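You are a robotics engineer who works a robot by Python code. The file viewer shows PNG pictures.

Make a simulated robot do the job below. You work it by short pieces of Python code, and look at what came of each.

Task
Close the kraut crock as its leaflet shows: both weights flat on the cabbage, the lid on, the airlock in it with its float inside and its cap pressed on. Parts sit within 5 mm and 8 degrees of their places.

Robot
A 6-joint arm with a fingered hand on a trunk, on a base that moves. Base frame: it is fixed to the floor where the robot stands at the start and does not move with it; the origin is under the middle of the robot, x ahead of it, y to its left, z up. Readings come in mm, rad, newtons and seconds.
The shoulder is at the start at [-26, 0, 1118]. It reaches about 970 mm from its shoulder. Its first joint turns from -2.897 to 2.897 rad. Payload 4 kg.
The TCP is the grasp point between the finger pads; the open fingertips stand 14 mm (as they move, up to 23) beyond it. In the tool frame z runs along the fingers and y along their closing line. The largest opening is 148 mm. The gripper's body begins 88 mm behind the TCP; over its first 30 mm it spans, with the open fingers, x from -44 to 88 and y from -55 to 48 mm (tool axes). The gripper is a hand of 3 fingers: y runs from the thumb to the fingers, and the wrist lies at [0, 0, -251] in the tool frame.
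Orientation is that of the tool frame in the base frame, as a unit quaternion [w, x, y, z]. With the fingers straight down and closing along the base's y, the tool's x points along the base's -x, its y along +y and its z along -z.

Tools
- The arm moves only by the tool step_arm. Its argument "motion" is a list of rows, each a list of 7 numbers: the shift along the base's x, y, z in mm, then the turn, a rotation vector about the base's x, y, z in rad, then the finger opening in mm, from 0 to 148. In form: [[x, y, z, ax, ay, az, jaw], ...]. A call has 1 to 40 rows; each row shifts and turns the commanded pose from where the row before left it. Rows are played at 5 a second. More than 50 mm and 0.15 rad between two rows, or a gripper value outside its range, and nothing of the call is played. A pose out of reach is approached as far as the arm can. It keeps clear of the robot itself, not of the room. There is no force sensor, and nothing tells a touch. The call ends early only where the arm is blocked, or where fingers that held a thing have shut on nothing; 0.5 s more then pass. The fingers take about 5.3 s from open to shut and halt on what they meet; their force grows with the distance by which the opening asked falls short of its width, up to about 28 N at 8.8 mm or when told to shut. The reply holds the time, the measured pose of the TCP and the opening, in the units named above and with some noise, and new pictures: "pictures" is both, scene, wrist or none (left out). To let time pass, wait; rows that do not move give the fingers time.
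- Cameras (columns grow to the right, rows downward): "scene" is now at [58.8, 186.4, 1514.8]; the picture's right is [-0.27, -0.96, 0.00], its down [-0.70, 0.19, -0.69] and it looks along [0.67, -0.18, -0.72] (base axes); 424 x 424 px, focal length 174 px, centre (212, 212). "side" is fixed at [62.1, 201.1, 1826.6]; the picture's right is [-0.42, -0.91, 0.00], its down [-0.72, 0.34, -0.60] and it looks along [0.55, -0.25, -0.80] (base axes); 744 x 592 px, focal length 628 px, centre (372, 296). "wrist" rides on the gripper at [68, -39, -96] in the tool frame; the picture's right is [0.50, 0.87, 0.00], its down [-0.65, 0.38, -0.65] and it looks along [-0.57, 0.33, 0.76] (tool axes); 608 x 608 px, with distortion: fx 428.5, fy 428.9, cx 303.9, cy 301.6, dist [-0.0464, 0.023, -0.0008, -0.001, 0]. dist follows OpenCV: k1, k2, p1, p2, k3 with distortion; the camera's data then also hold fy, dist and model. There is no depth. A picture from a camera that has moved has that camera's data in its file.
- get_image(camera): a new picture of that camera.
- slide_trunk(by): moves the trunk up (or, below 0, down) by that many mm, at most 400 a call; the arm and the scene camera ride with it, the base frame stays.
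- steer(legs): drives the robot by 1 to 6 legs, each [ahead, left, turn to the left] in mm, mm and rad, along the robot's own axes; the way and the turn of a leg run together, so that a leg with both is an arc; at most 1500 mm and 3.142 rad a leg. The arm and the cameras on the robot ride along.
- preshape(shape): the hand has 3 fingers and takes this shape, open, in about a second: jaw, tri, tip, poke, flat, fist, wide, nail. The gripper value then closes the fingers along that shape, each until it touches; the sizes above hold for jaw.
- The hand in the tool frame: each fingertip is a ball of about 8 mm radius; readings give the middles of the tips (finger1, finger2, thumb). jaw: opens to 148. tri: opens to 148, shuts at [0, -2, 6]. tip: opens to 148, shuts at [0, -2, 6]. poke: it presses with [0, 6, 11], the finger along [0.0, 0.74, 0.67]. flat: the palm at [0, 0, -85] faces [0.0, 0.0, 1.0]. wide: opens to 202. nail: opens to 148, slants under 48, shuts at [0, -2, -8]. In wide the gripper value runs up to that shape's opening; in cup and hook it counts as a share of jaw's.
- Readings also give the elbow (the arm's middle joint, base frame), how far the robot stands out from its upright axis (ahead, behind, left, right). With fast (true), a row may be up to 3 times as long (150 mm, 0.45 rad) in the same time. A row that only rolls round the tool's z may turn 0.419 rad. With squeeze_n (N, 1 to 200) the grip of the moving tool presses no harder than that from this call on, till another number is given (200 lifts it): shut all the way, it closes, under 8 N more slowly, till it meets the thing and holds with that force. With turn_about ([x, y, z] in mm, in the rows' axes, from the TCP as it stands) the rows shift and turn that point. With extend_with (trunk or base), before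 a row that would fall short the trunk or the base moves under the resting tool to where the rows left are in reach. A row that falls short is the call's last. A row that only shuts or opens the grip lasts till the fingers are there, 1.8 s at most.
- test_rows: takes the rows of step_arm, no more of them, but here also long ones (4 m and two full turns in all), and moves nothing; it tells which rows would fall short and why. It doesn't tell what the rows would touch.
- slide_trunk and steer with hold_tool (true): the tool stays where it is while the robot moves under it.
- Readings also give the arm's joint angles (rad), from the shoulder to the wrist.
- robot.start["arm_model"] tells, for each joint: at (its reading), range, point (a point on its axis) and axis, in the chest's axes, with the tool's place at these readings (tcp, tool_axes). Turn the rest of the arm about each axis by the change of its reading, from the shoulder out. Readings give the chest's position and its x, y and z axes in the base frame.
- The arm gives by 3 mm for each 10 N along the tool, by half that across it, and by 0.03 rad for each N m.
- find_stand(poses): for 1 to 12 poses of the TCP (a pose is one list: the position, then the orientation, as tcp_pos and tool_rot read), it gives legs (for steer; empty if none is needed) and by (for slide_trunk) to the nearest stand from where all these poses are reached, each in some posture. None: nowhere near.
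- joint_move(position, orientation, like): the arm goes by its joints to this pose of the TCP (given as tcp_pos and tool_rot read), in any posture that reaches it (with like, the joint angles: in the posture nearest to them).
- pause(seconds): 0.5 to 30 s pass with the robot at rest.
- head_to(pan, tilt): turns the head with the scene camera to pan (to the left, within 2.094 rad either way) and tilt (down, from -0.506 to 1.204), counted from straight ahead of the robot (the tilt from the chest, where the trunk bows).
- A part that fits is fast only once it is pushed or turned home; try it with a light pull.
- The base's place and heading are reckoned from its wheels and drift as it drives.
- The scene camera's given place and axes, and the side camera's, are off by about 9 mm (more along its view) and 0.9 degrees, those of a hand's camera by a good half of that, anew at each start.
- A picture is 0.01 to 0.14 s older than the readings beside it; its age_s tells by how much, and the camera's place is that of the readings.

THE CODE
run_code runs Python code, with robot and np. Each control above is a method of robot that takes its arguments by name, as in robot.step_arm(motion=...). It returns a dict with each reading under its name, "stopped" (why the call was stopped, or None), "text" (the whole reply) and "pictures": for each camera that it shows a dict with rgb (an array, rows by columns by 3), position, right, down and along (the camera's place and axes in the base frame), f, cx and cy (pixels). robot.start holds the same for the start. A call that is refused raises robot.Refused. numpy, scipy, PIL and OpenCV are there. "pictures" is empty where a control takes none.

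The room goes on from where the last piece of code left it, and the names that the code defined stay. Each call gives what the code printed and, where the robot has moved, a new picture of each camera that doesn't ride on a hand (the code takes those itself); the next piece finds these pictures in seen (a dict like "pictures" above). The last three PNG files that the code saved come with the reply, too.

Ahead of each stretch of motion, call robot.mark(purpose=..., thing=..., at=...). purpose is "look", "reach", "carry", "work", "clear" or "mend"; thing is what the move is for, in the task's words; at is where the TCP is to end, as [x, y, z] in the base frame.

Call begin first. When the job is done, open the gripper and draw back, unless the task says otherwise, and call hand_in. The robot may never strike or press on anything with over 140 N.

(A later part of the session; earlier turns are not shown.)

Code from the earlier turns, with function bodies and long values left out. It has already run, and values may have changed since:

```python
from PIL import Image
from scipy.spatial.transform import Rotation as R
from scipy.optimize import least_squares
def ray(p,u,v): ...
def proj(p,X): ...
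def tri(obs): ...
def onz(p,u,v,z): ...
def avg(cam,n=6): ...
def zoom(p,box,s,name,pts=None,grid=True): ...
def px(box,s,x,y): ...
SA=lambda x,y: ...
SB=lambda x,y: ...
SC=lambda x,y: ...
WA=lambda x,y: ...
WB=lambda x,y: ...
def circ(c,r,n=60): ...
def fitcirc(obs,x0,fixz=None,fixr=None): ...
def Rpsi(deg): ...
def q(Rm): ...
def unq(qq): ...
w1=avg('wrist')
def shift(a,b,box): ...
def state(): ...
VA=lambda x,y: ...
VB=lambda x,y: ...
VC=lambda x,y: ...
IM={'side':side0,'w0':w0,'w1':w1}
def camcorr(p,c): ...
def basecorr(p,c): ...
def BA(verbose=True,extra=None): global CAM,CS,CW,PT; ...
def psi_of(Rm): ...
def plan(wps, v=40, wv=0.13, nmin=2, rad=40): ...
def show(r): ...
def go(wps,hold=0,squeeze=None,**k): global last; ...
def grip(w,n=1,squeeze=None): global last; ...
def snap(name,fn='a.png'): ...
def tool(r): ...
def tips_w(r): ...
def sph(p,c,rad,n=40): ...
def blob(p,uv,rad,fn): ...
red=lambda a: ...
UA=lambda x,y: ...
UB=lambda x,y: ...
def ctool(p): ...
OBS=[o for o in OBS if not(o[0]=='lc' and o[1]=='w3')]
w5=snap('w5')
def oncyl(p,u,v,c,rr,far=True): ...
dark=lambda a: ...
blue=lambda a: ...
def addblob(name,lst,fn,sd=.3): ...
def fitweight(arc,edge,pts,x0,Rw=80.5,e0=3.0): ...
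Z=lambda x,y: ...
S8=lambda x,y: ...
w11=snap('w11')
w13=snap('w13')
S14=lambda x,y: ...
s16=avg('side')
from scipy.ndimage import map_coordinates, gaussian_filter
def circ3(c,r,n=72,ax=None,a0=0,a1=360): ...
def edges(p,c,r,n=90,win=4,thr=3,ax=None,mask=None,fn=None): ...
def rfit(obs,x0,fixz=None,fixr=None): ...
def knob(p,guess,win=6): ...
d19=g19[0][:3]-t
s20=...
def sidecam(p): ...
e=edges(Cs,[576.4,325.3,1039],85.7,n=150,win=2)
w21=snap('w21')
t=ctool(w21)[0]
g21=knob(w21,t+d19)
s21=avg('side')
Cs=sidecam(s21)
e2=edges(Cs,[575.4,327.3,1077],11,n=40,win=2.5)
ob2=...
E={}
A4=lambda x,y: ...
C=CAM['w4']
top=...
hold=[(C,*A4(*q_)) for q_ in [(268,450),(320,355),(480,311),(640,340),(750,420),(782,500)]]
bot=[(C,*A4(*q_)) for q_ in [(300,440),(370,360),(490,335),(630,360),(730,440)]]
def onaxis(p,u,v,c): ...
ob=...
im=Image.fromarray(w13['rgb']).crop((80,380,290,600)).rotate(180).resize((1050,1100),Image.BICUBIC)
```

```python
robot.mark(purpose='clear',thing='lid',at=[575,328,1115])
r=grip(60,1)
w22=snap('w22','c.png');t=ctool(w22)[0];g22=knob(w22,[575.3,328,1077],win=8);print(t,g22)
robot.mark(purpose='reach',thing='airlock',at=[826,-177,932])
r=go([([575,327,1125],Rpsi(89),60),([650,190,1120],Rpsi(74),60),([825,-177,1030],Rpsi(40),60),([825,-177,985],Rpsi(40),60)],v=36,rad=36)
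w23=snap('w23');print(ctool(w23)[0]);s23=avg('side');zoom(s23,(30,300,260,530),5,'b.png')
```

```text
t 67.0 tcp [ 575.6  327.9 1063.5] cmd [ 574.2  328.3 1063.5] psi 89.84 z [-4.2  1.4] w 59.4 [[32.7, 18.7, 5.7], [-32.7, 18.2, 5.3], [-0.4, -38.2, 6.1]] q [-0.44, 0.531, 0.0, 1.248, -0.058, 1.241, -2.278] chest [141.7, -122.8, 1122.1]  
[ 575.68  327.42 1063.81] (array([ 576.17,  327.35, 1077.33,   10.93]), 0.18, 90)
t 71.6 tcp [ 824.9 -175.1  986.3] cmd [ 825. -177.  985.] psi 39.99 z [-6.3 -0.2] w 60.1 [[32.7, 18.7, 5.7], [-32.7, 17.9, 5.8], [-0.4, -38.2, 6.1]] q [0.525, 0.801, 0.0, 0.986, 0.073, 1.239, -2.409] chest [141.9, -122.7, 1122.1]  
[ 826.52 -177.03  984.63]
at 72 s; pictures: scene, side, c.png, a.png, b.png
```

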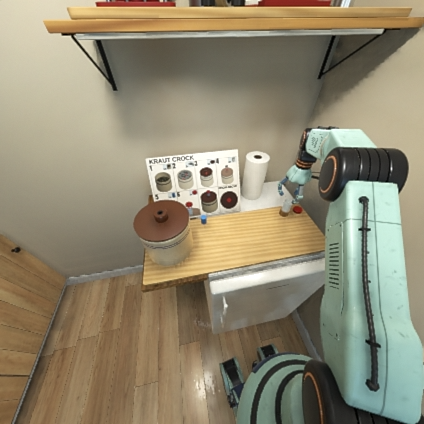

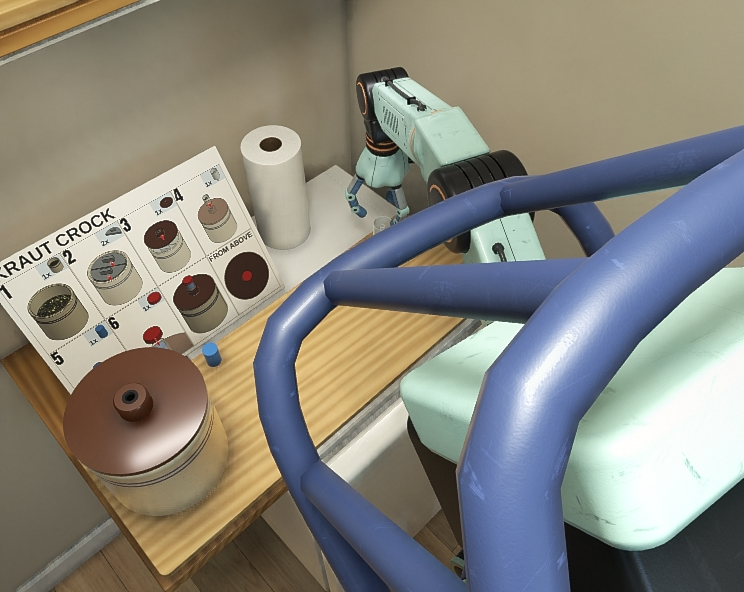

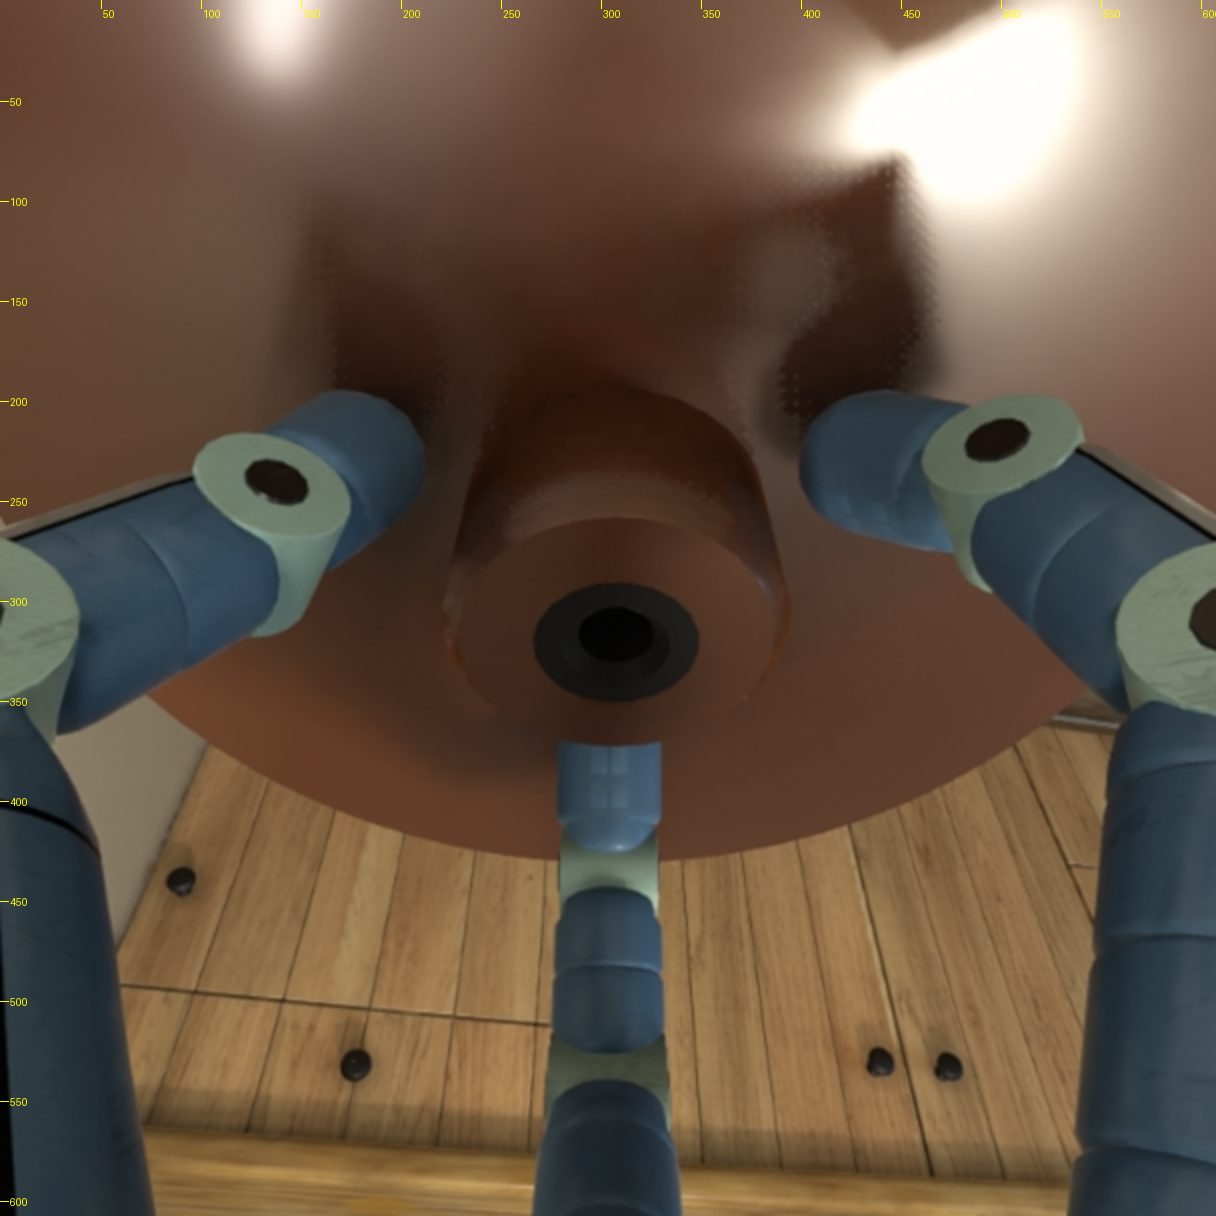

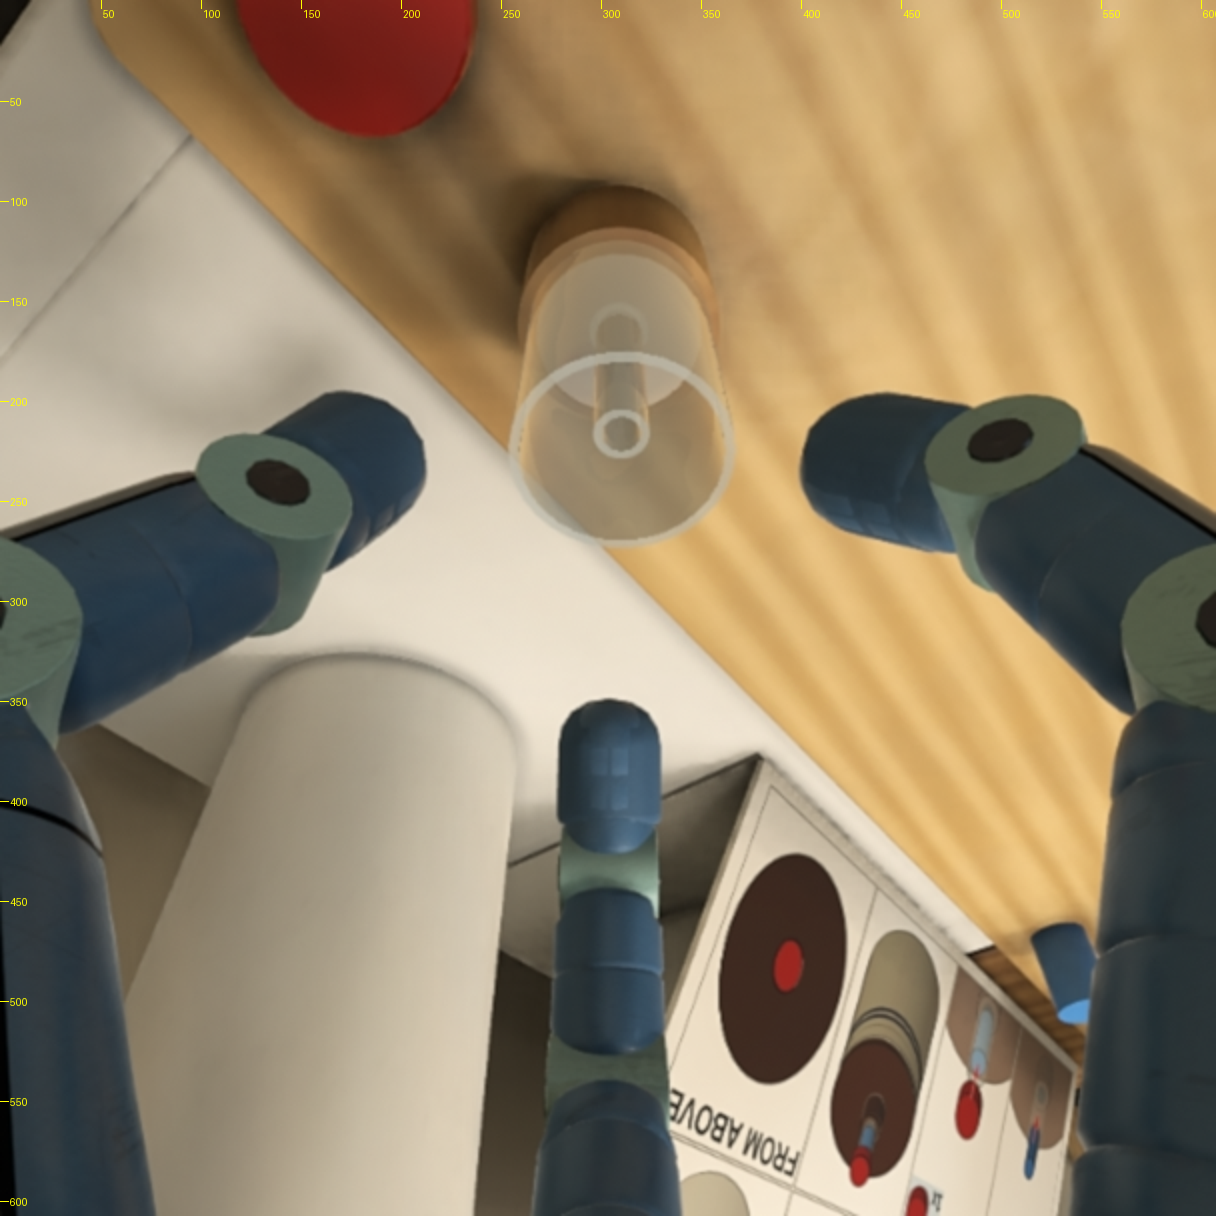

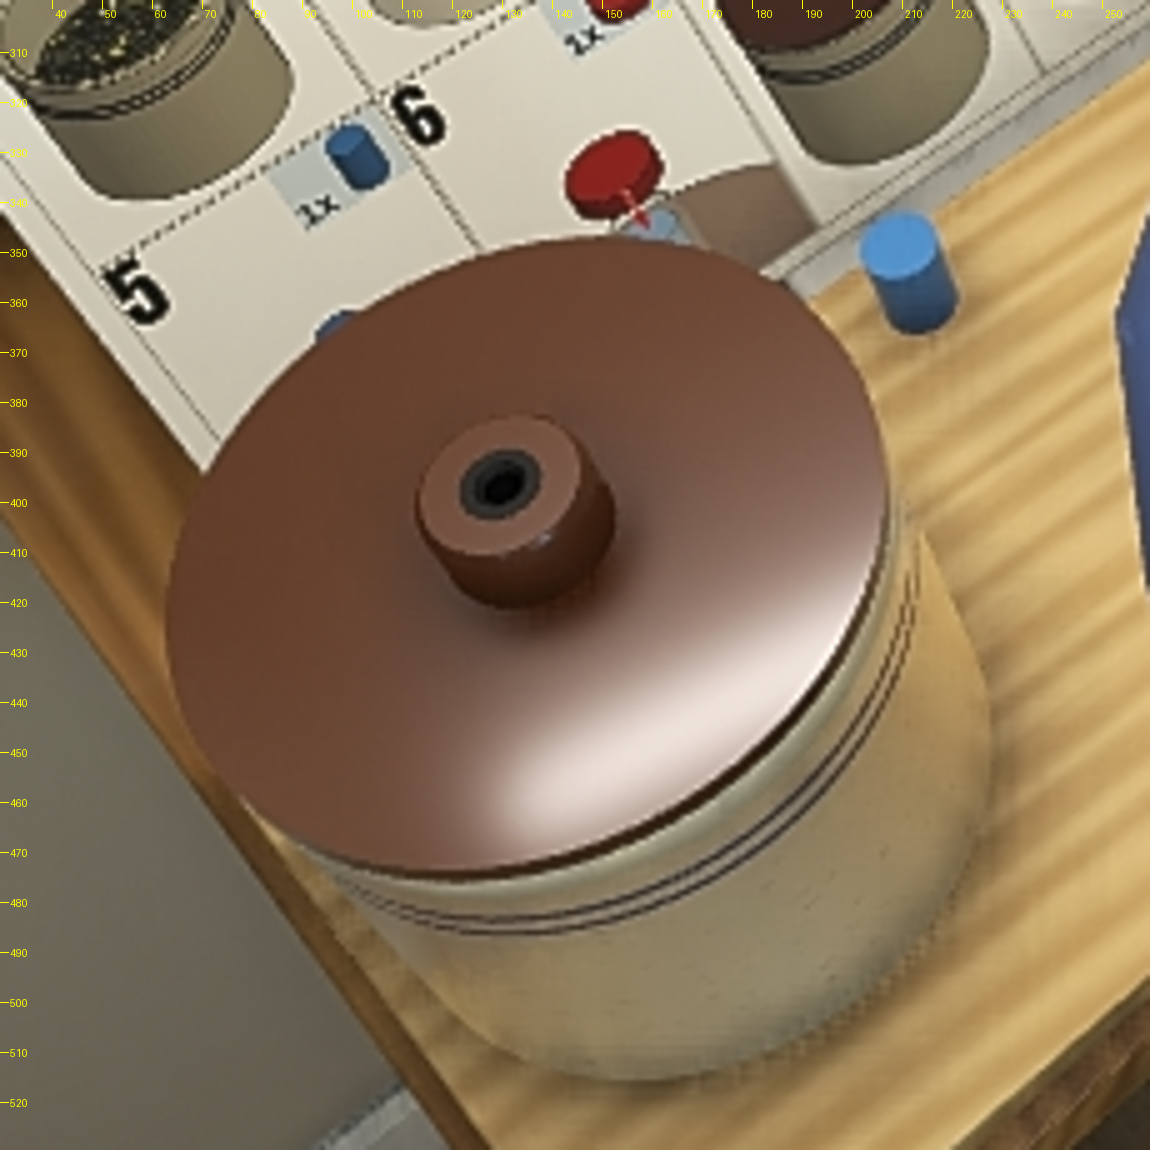

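```python
KN=g22[0][:3].copy()
def ridges(p,c,r,n=90,win=4,thr=.5,ax=None,sig=1.8,mask=None):
    im=gaussian_filter(p['rgb'].astype(float)[...,2],sig)
    A=proj(p,circ3(c,r,n,ax));T=np.roll(A,-1,0)-np.roll(A,1,0);N=np.c_[T[:,1],-T[:,0]];N/=np.linalg.norm(N,axis=1)[:,None]
    out=[];ts=np.arange(-win,win+.01,.2)
    for a,nn in zip(A,N):
        if mask and not mask(*a):continue
        Q=a+ts[:,None]*nn;f=lambda Q:map_coordinates(im,[Q[:,1],Q[:,0]],order=3,prefilter=False)
        g=2*f(Q)-f(Q+nn*sig)-f(Q-nn*sig);i=g.argmax()
        if 0<i<len(ts)-1 and g[i]>thr: out.append(tuple(Q[i]))
    return out
addblob('dot',[('w23',(394,482),17)],red)
OBS+=[('lc','w23',384.7,392.3,.5)]
s=BA(False);C=CAM['w23']
e1=ridges(C,[826.3,-177,952],18.7,win=6);g=rfit([(C,*a) for a in e1],[826,-177,952,18.7],fixz=952);print(g)
ob=[(C,*a) for a in e1]
for k in ['w4','w5','w7']: ob+=[(CAM[k],*a) for a in ridges(CAM[k],g[0],18.7,win=4,sig=1.3)]
g=rfit(ob,g[0]);print(g);AT=g[0]
e2=ridges(C,[*AT[:2],944.6],4.1,n=30,win=4);print('tube',[rfit([(C,*a) for a in e2],[826,-177,z,4],fixz=z) for z in (944,946)])
e3=edges(C,[*AT[:2],902.5],17.7,win=3,thr=1.5,mask=lambda u,v:v<150 or v>185);print('floor',[rfit([(C,*a) for a in e3],[826,-177,z,17],fixz=z) for z in (901,903)])
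e4=edges(C,[854.8,-249,883],22.3,win=4);print('cap',rfit([(C,*a) for a in e4],[855,-249,883,22],fixz=883))
zoom(w23,(230,80,390,290),6,'a.png',e1+e2+e3)
```

```text
dot w23 [393.59 482.54]
(array([ 825.35, -176.83,  952.  ,   18.6 ]), 0.15, 90)
(array([ 825.35, -177.06,  952.39,   18.56]), 0.71, 347)
tube [(array([ 825.34, -176.77,  944.  ,    4.17]), 0.04, 30), (array([ 824.99, -177.88,  946.  ,    4.11]), 0.04, 30)]
floor [(array([ 825.66, -175.91,  901.  ,   18.  ]), 0.13, 61), (array([ 825.38, -176.77,  903.  ,   17.8 ]), 0.13, 61)]
cap (array([ 854.35, -247.94,  883.  ,   22.34]), 0.07, 43)
at 72 s; pictures: a.png
```

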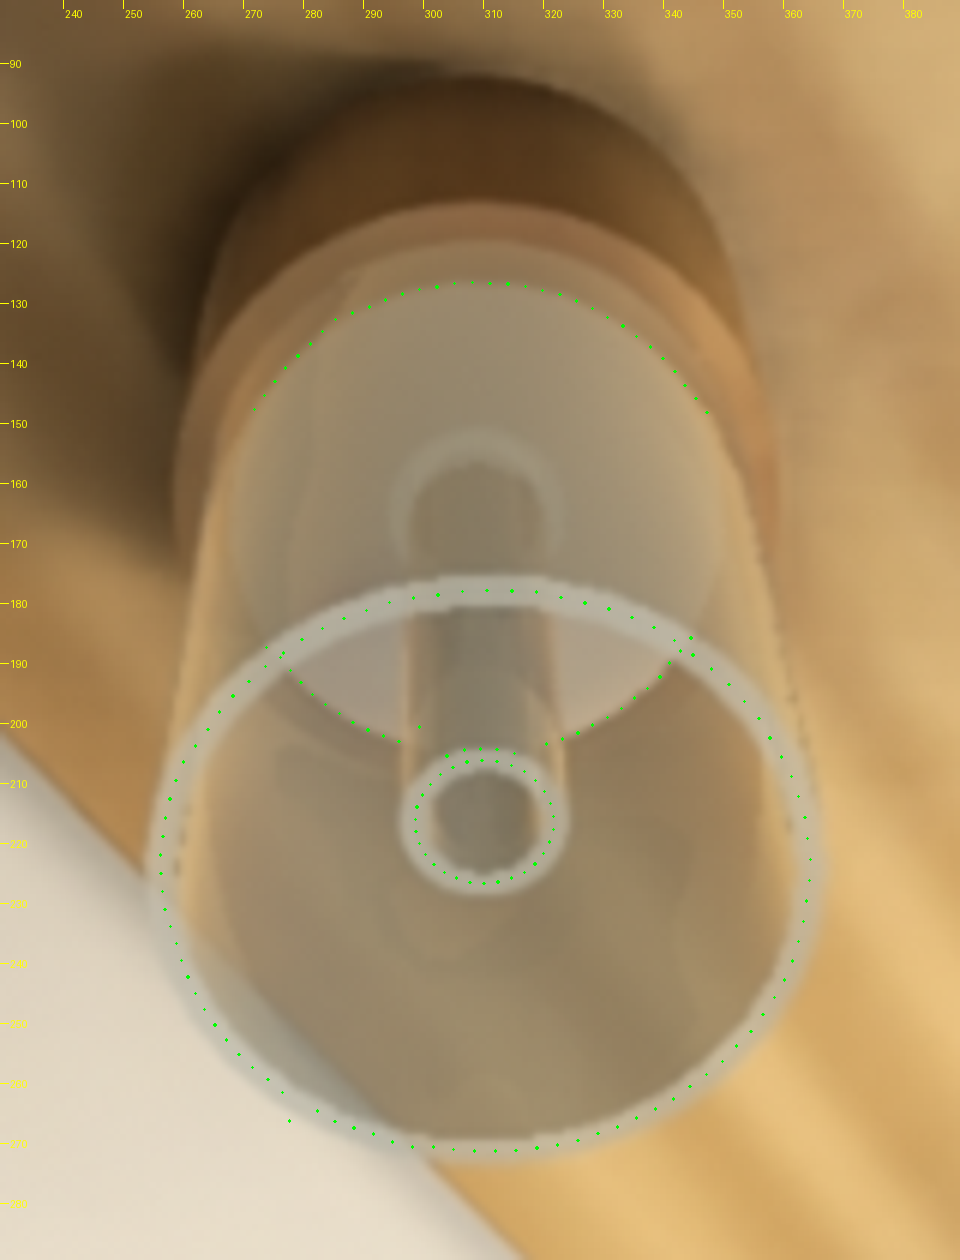

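```python
def airlock(p,guess,win=7,floor=True,mask=None,draw=None):
    C=camcorr(p,CW);x=np.r_[guess[:3],0,0].astype(float)
    for it,w_ in enumerate((win,4,3)):
        Rm=R.from_rotvec([x[3],x[4],0]);a=Rm.apply([0,0,1.])
        sets=[(ridges(C,x[:3],18.6,win=w_,ax=x[3:],sig=2.2,mask=mask),0,18.6),(ridges(C,x[:3]-8*a,4.17,n=30,win=min(w_,5),ax=x[3:],sig=2),-8,4.17)]
        if floor: sets.append((edges(C,x[:3]-49*a,17.8,win=min(w_,3.5),thr=1.2,ax=x[3:]),-49,17.8))
        RS=[(np.array([ray(C,*e)[1] for e in E]).reshape(-1,3),z,rr) for E,z,rr in sets]
        def f(x):
            M=R.from_rotvec([x[3],x[4],0]).as_matrix();o=(C['position']-x[:3])@M;res=[x[3:]/.05]
            for D,z,rr in RS:
                D=D@M;t=(z-o[2])/D[:,2];X=o+D*t[:,None];res.append((np.hypot(X[:,0],X[:,1])-rr)/t*428)
            return np.concatenate(res)
        s=least_squares(f,x,loss='cauchy',f_scale=.5,x_scale=[1,1,1,.02,.02]);x=s.x
    a=R.from_rotvec([x[3],x[4],0]).apply([0,0,1.])
    if draw: zoom(p,(190,100,430,420),4,draw,sum([E for E,_,_ in sets],[]))
    return x[:3],a,round(float(np.median(np.abs(s.fun))),2),[len(E) for E,_,_ in sets]
r=go([([823.8,-176.7,932],Rpsi(40),56)],v=14)
w24=snap('w24','c.png');t=ctool(w24)[0];g=airlock(w24,[825.4,-176.9,952],draw='b.png');print(t,g,g[1]*1000)
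if g[2]<.5 and g[3][0]>60 and np.linalg.norm(g[0][:2]-t[:2])<2:
    r=grip(28,2,squeeze=18)
    w25=snap('w25');t=ctool(w25)[0];g25=airlock(w25,g[0],draw='b.png');print(t,g25,g25[1]*1000,g25[0]-t)
```

```text
t 73.0 tcp [ 826.6 -177.9  932.4] cmd [ 823.8 -176.7  932. ] psi 39.99 z [-6.3 -0.2] w 56.8 [[30.4, 17.6, 5.8], [-31.6, 18.2, 5.2], [0.2, -36.5, 5.7]] q [0.52, 0.853, 0.0, 1.038, 0.077, 1.133, -2.412] chest [141.8, -122.7, 1122.1]  
[ 825.73 -177.71  931.86] (array([ 824.64, -177.36,  951.75]), array([-0.,  0.,  1.]), 0.22, [77, 30, 74]) [ -3.98   0.86 999.99]
t 74.0 tcp [ 826.5 -178.   932.6] cmd [ 823.8 -176.7  932. ] psi 39.99 z [-4.4  0.5] w 36.0 [[21.2, 11.0, 5.6], [-21.4, 12.4, 5.0], [0.1, -24.1, 4.7]] q [0.52, 0.853, 0.0, 1.04, 0.077, 1.133, -2.412] chest [141.8, -122.7, 1122.1]  
[ 825.66 -177.83  932.05] (array([ 826.87, -177.33,  953.09]), array([ 0.02, -0.  ,  1.  ]), 0.29, [66, 30, 69]) [ 22.17  -0.71 999.75] [ 1.21  0.5  21.04]
at 74 s; pictures: scene, side, c.png, a.png, b.png
```

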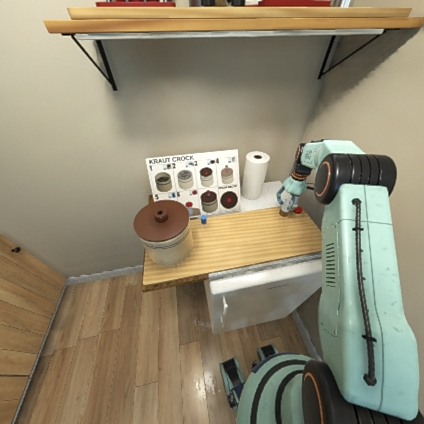

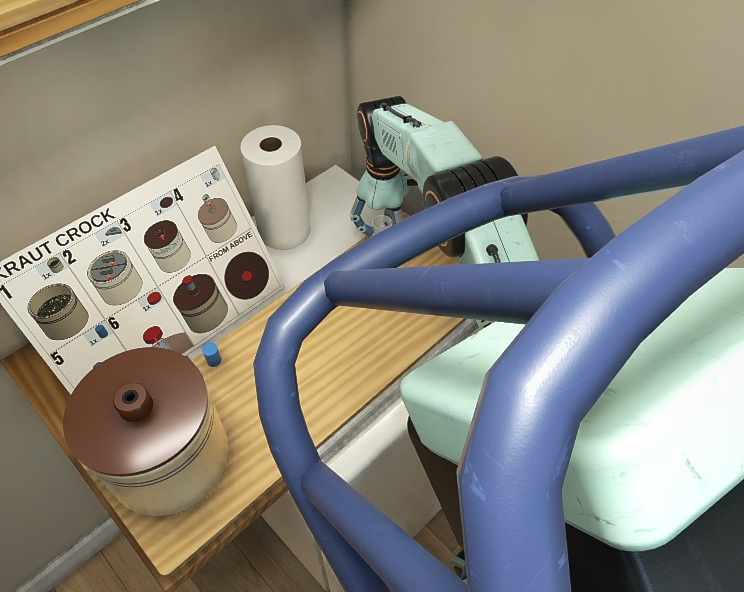

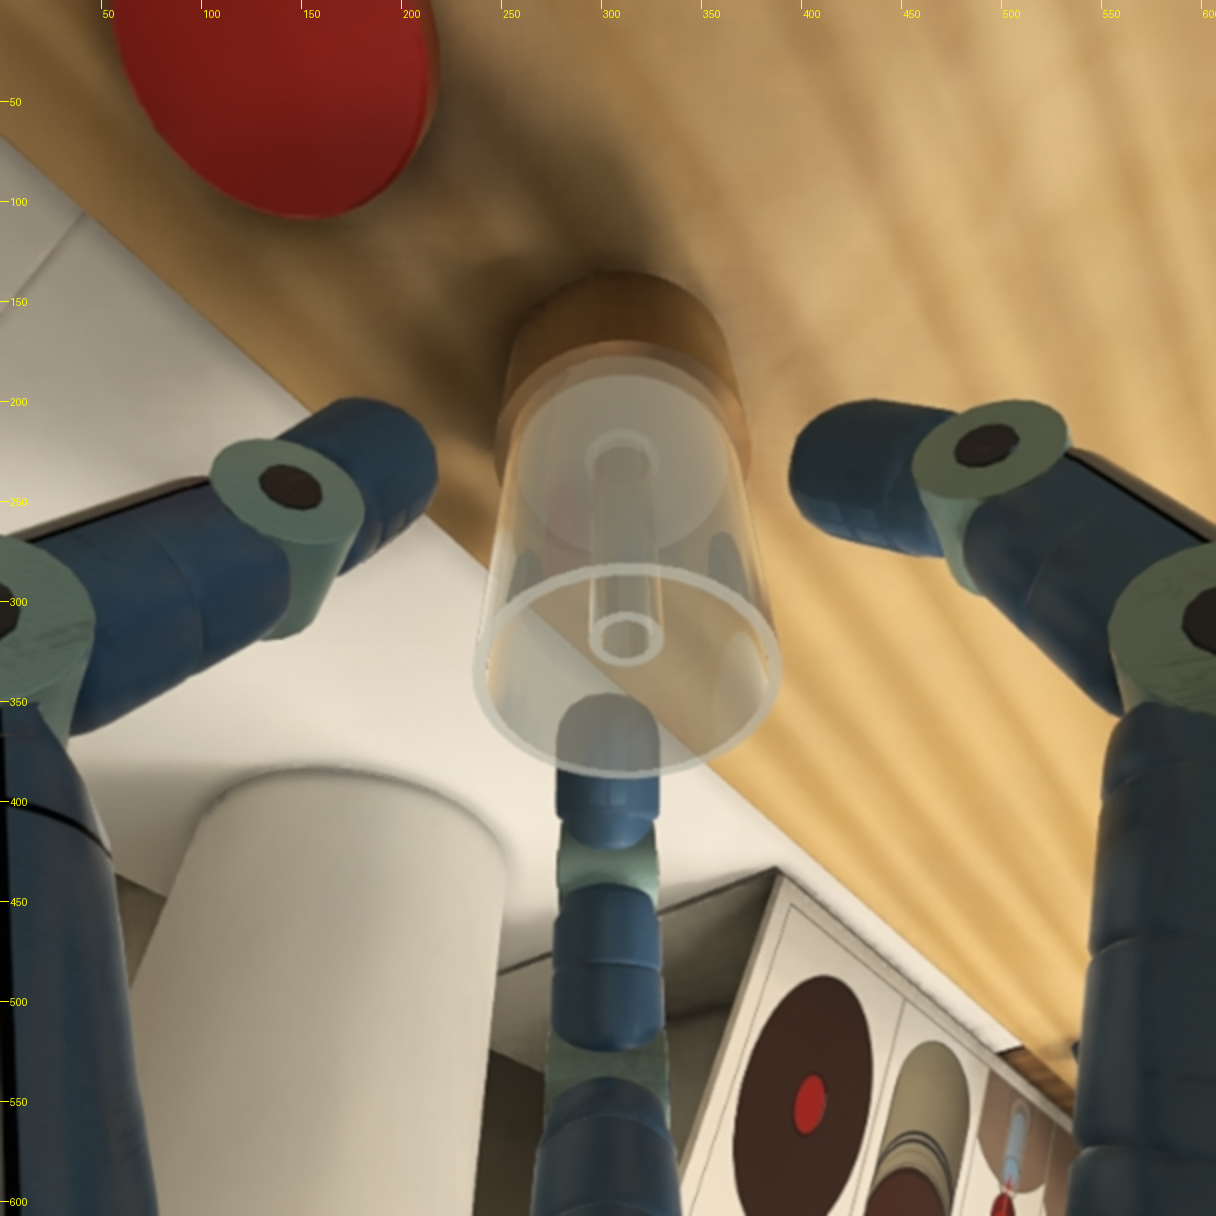

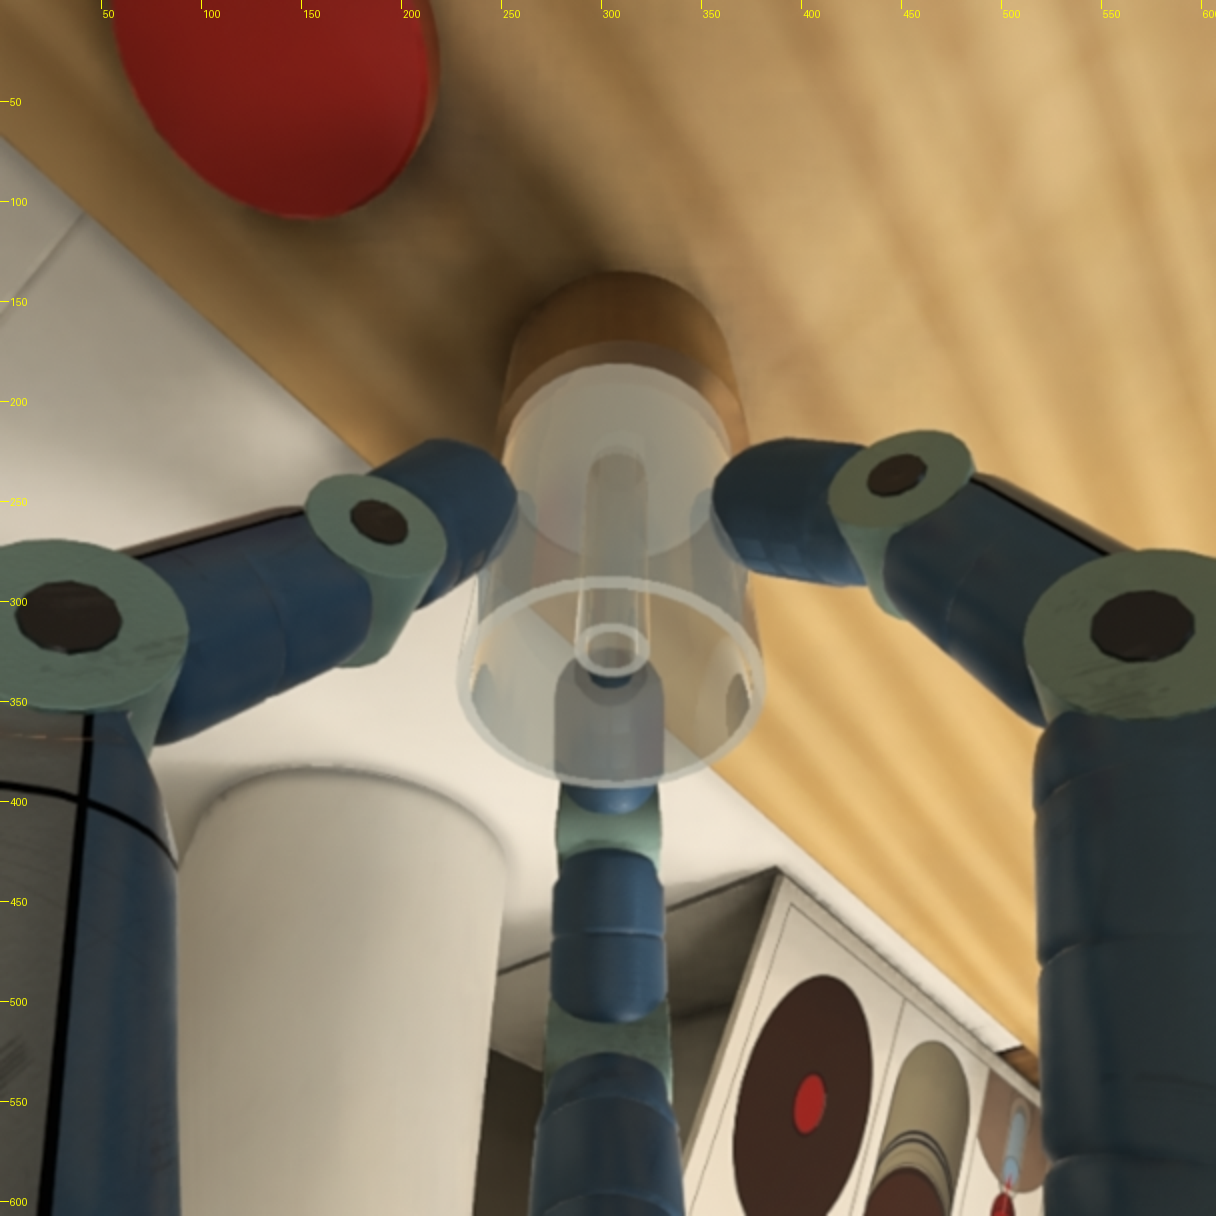

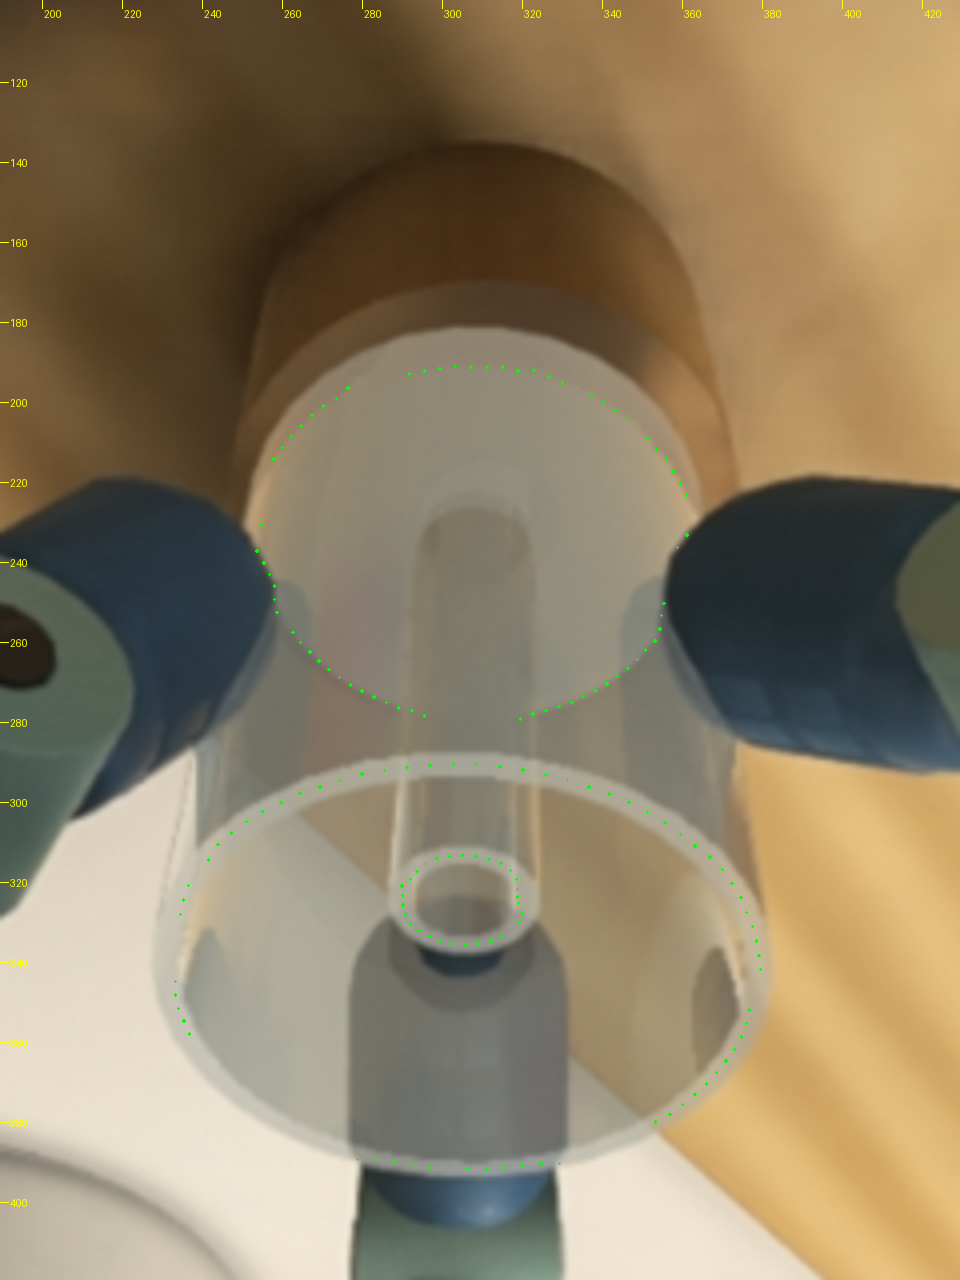

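```python
robot.mark(purpose='carry',thing='airlock',at=[576,327,1108])
r=go([([824.2,-176.7,975],Rpsi(40),28)],v=10)
w26=snap('w26');t=ctool(w26)[0];g26=airlock(w26,t+g25[0]-ctool(w25)[0],draw='b.png');print(t,g26,g26[1]*1000,g26[0]-t)
s26=avg('side');zoom(s26,(330,160,440,260),9,'c.png')
```

```text
t 75.8 tcp [ 825.1 -176.9  975.9] cmd [ 824.2 -176.7  975. ] psi 39.99 z [-4.4  0.5] w 36.0 [[21.2, 11.0, 5.6], [-21.4, 12.4, 5.0], [0.1, -24.1, 4.7]] q [0.524, 0.808, 0.0, 1.0, 0.073, 1.216, -2.409] chest [141.8, -122.7, 1122.1]  
[ 826.36 -177.04  976.07] (array([ 827.66, -176.25,  996.93]), array([0.02, 0.  , 1.  ]), 0.27, [68, 30, 75]) [ 21.39   1.76 999.77] [ 1.3   0.78 20.86]
at 76 s; pictures: scene, side, a.png, b.png, c.png
```

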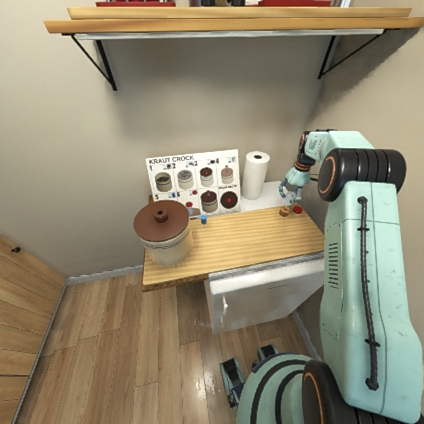

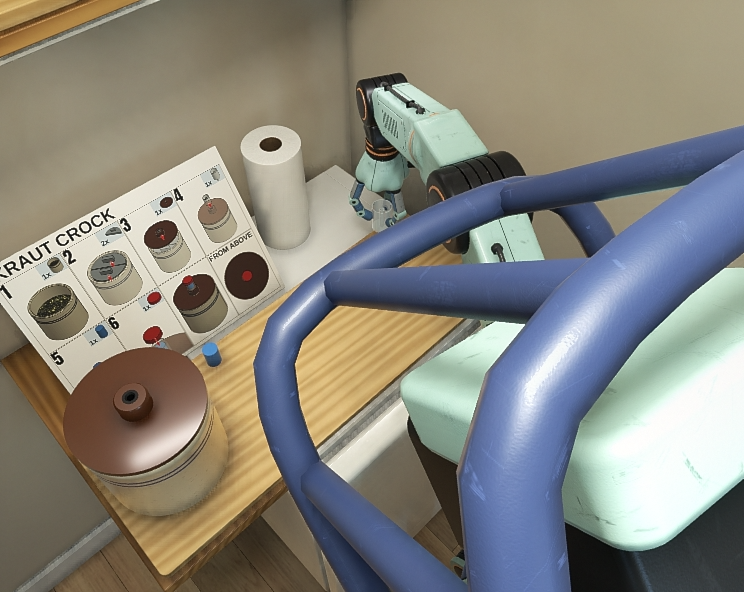

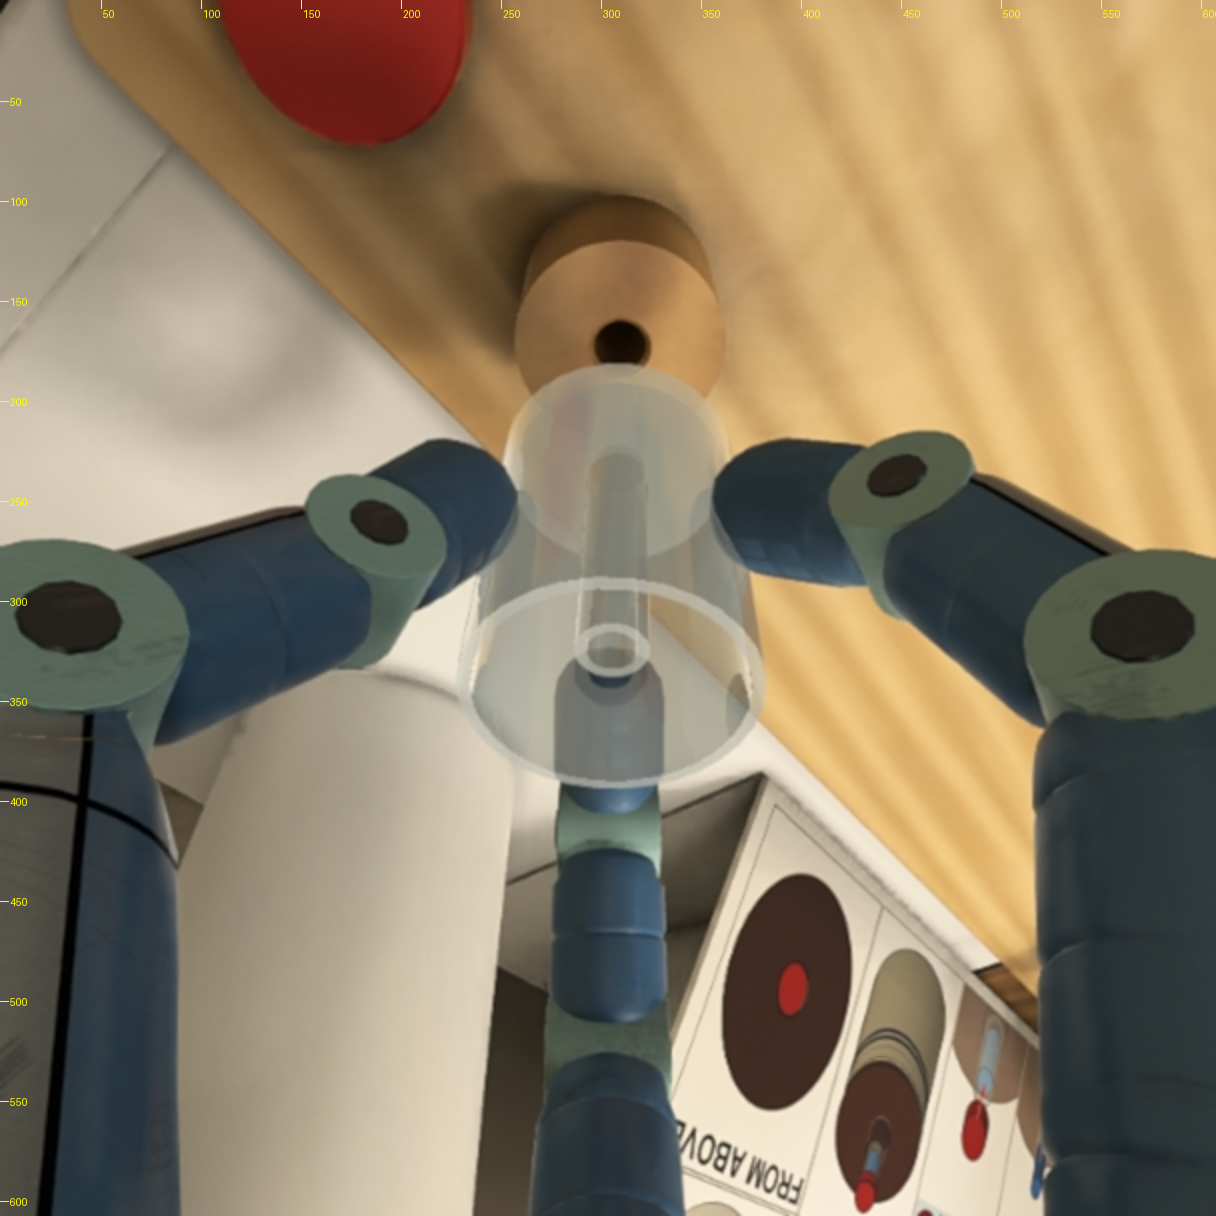

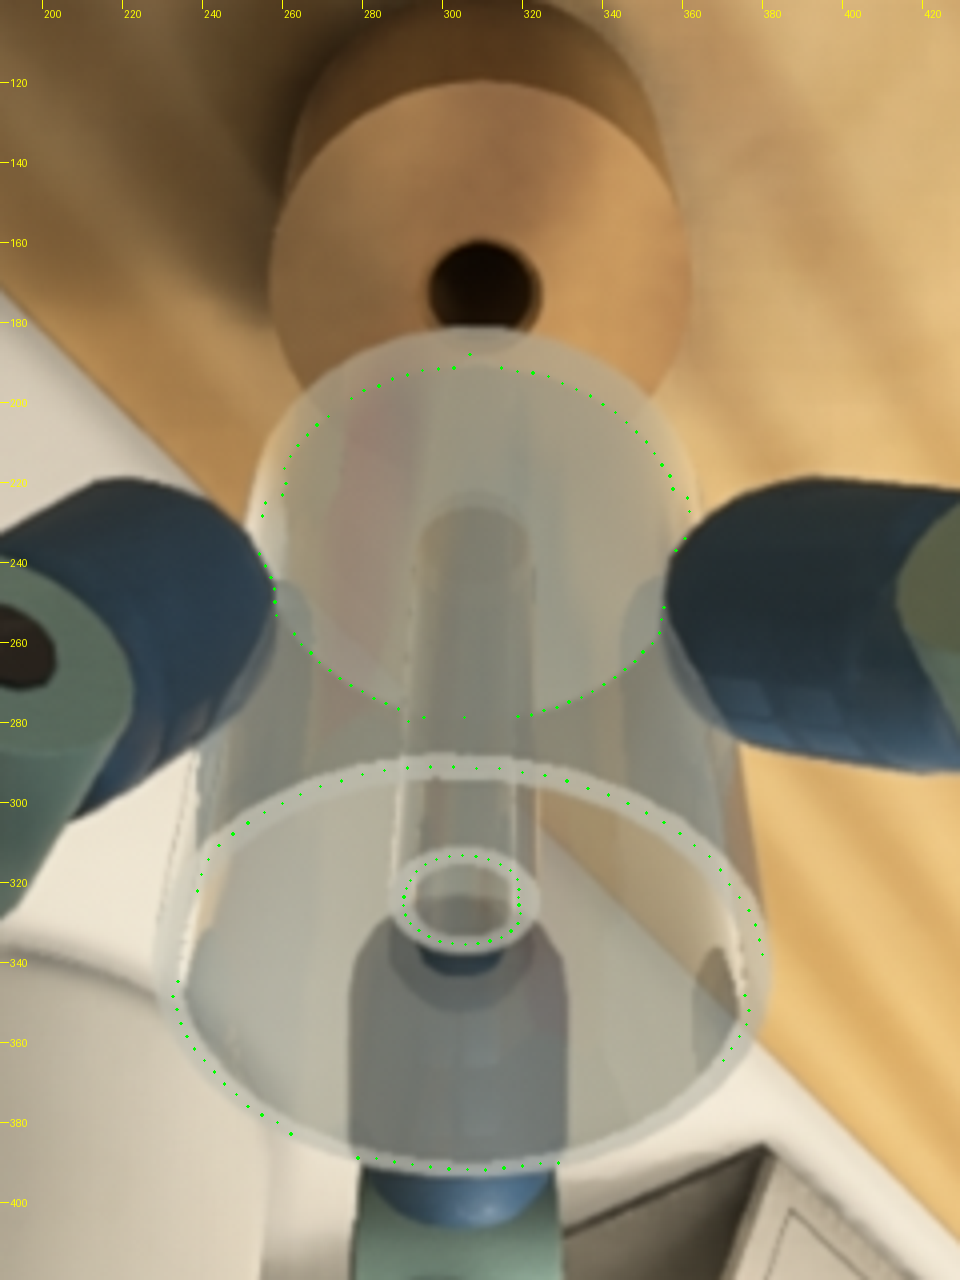

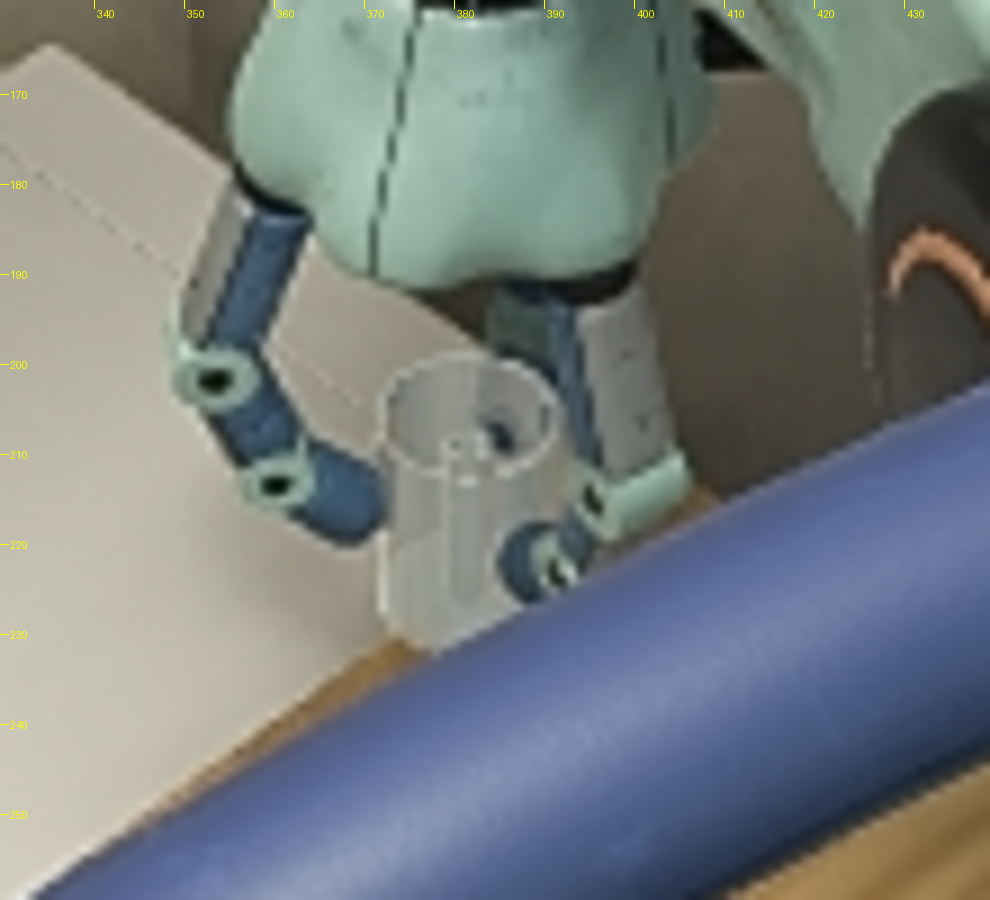

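```python
def upright(a): 
    v=np.cross(a,[0,0,1.]);return R.from_rotvec(v)
Ra=R.from_euler('z',50,degrees=True)*upright(g26[1])*Rpsi(40)
r=go([([790,-110,1060],Rpsi(48),28),([650,180,1165],Rpsi(76),28),([575,326.3,1165],Ra,28),([575,326.3,1144],Ra,28)],v=34,rad=50)
w27=snap('w27');t=ctool(w27)[0];g27=airlock(w27,t+[0,1.1,21],draw='b.png');print(t,g27,g27[1]*1000,g27[0]-t)
s27=avg('side');zoom(s27,(70,325,180,430),10,'c.png')
```

```text
t 81.0 tcp [ 575.2  325.7 1144.6] cmd [ 575.   326.3 1144. ] psi 89.83 z [11.3 17. ] w 35.9 [[21.7, 11.7, 4.3], [-21.4, 12.4, 5.0], [0.1, -24.1, 4.7]] q [-0.445, 0.476, 0.0, 1.105, -0.056, 1.414, -2.283] chest [141.8, -122.7, 1122.1]  
[ 577.24  326.83 1144.9 ] (array([ 577.26,  327.36, 1165.79]), array([-0.  , -0.02,  1.  ]), 0.22, [90, 30, 74]) [ -4.92 -15.44 999.87] [ 0.02  0.53 20.89]
at 81 s; pictures: scene, side, a.png, b.png, c.png
```

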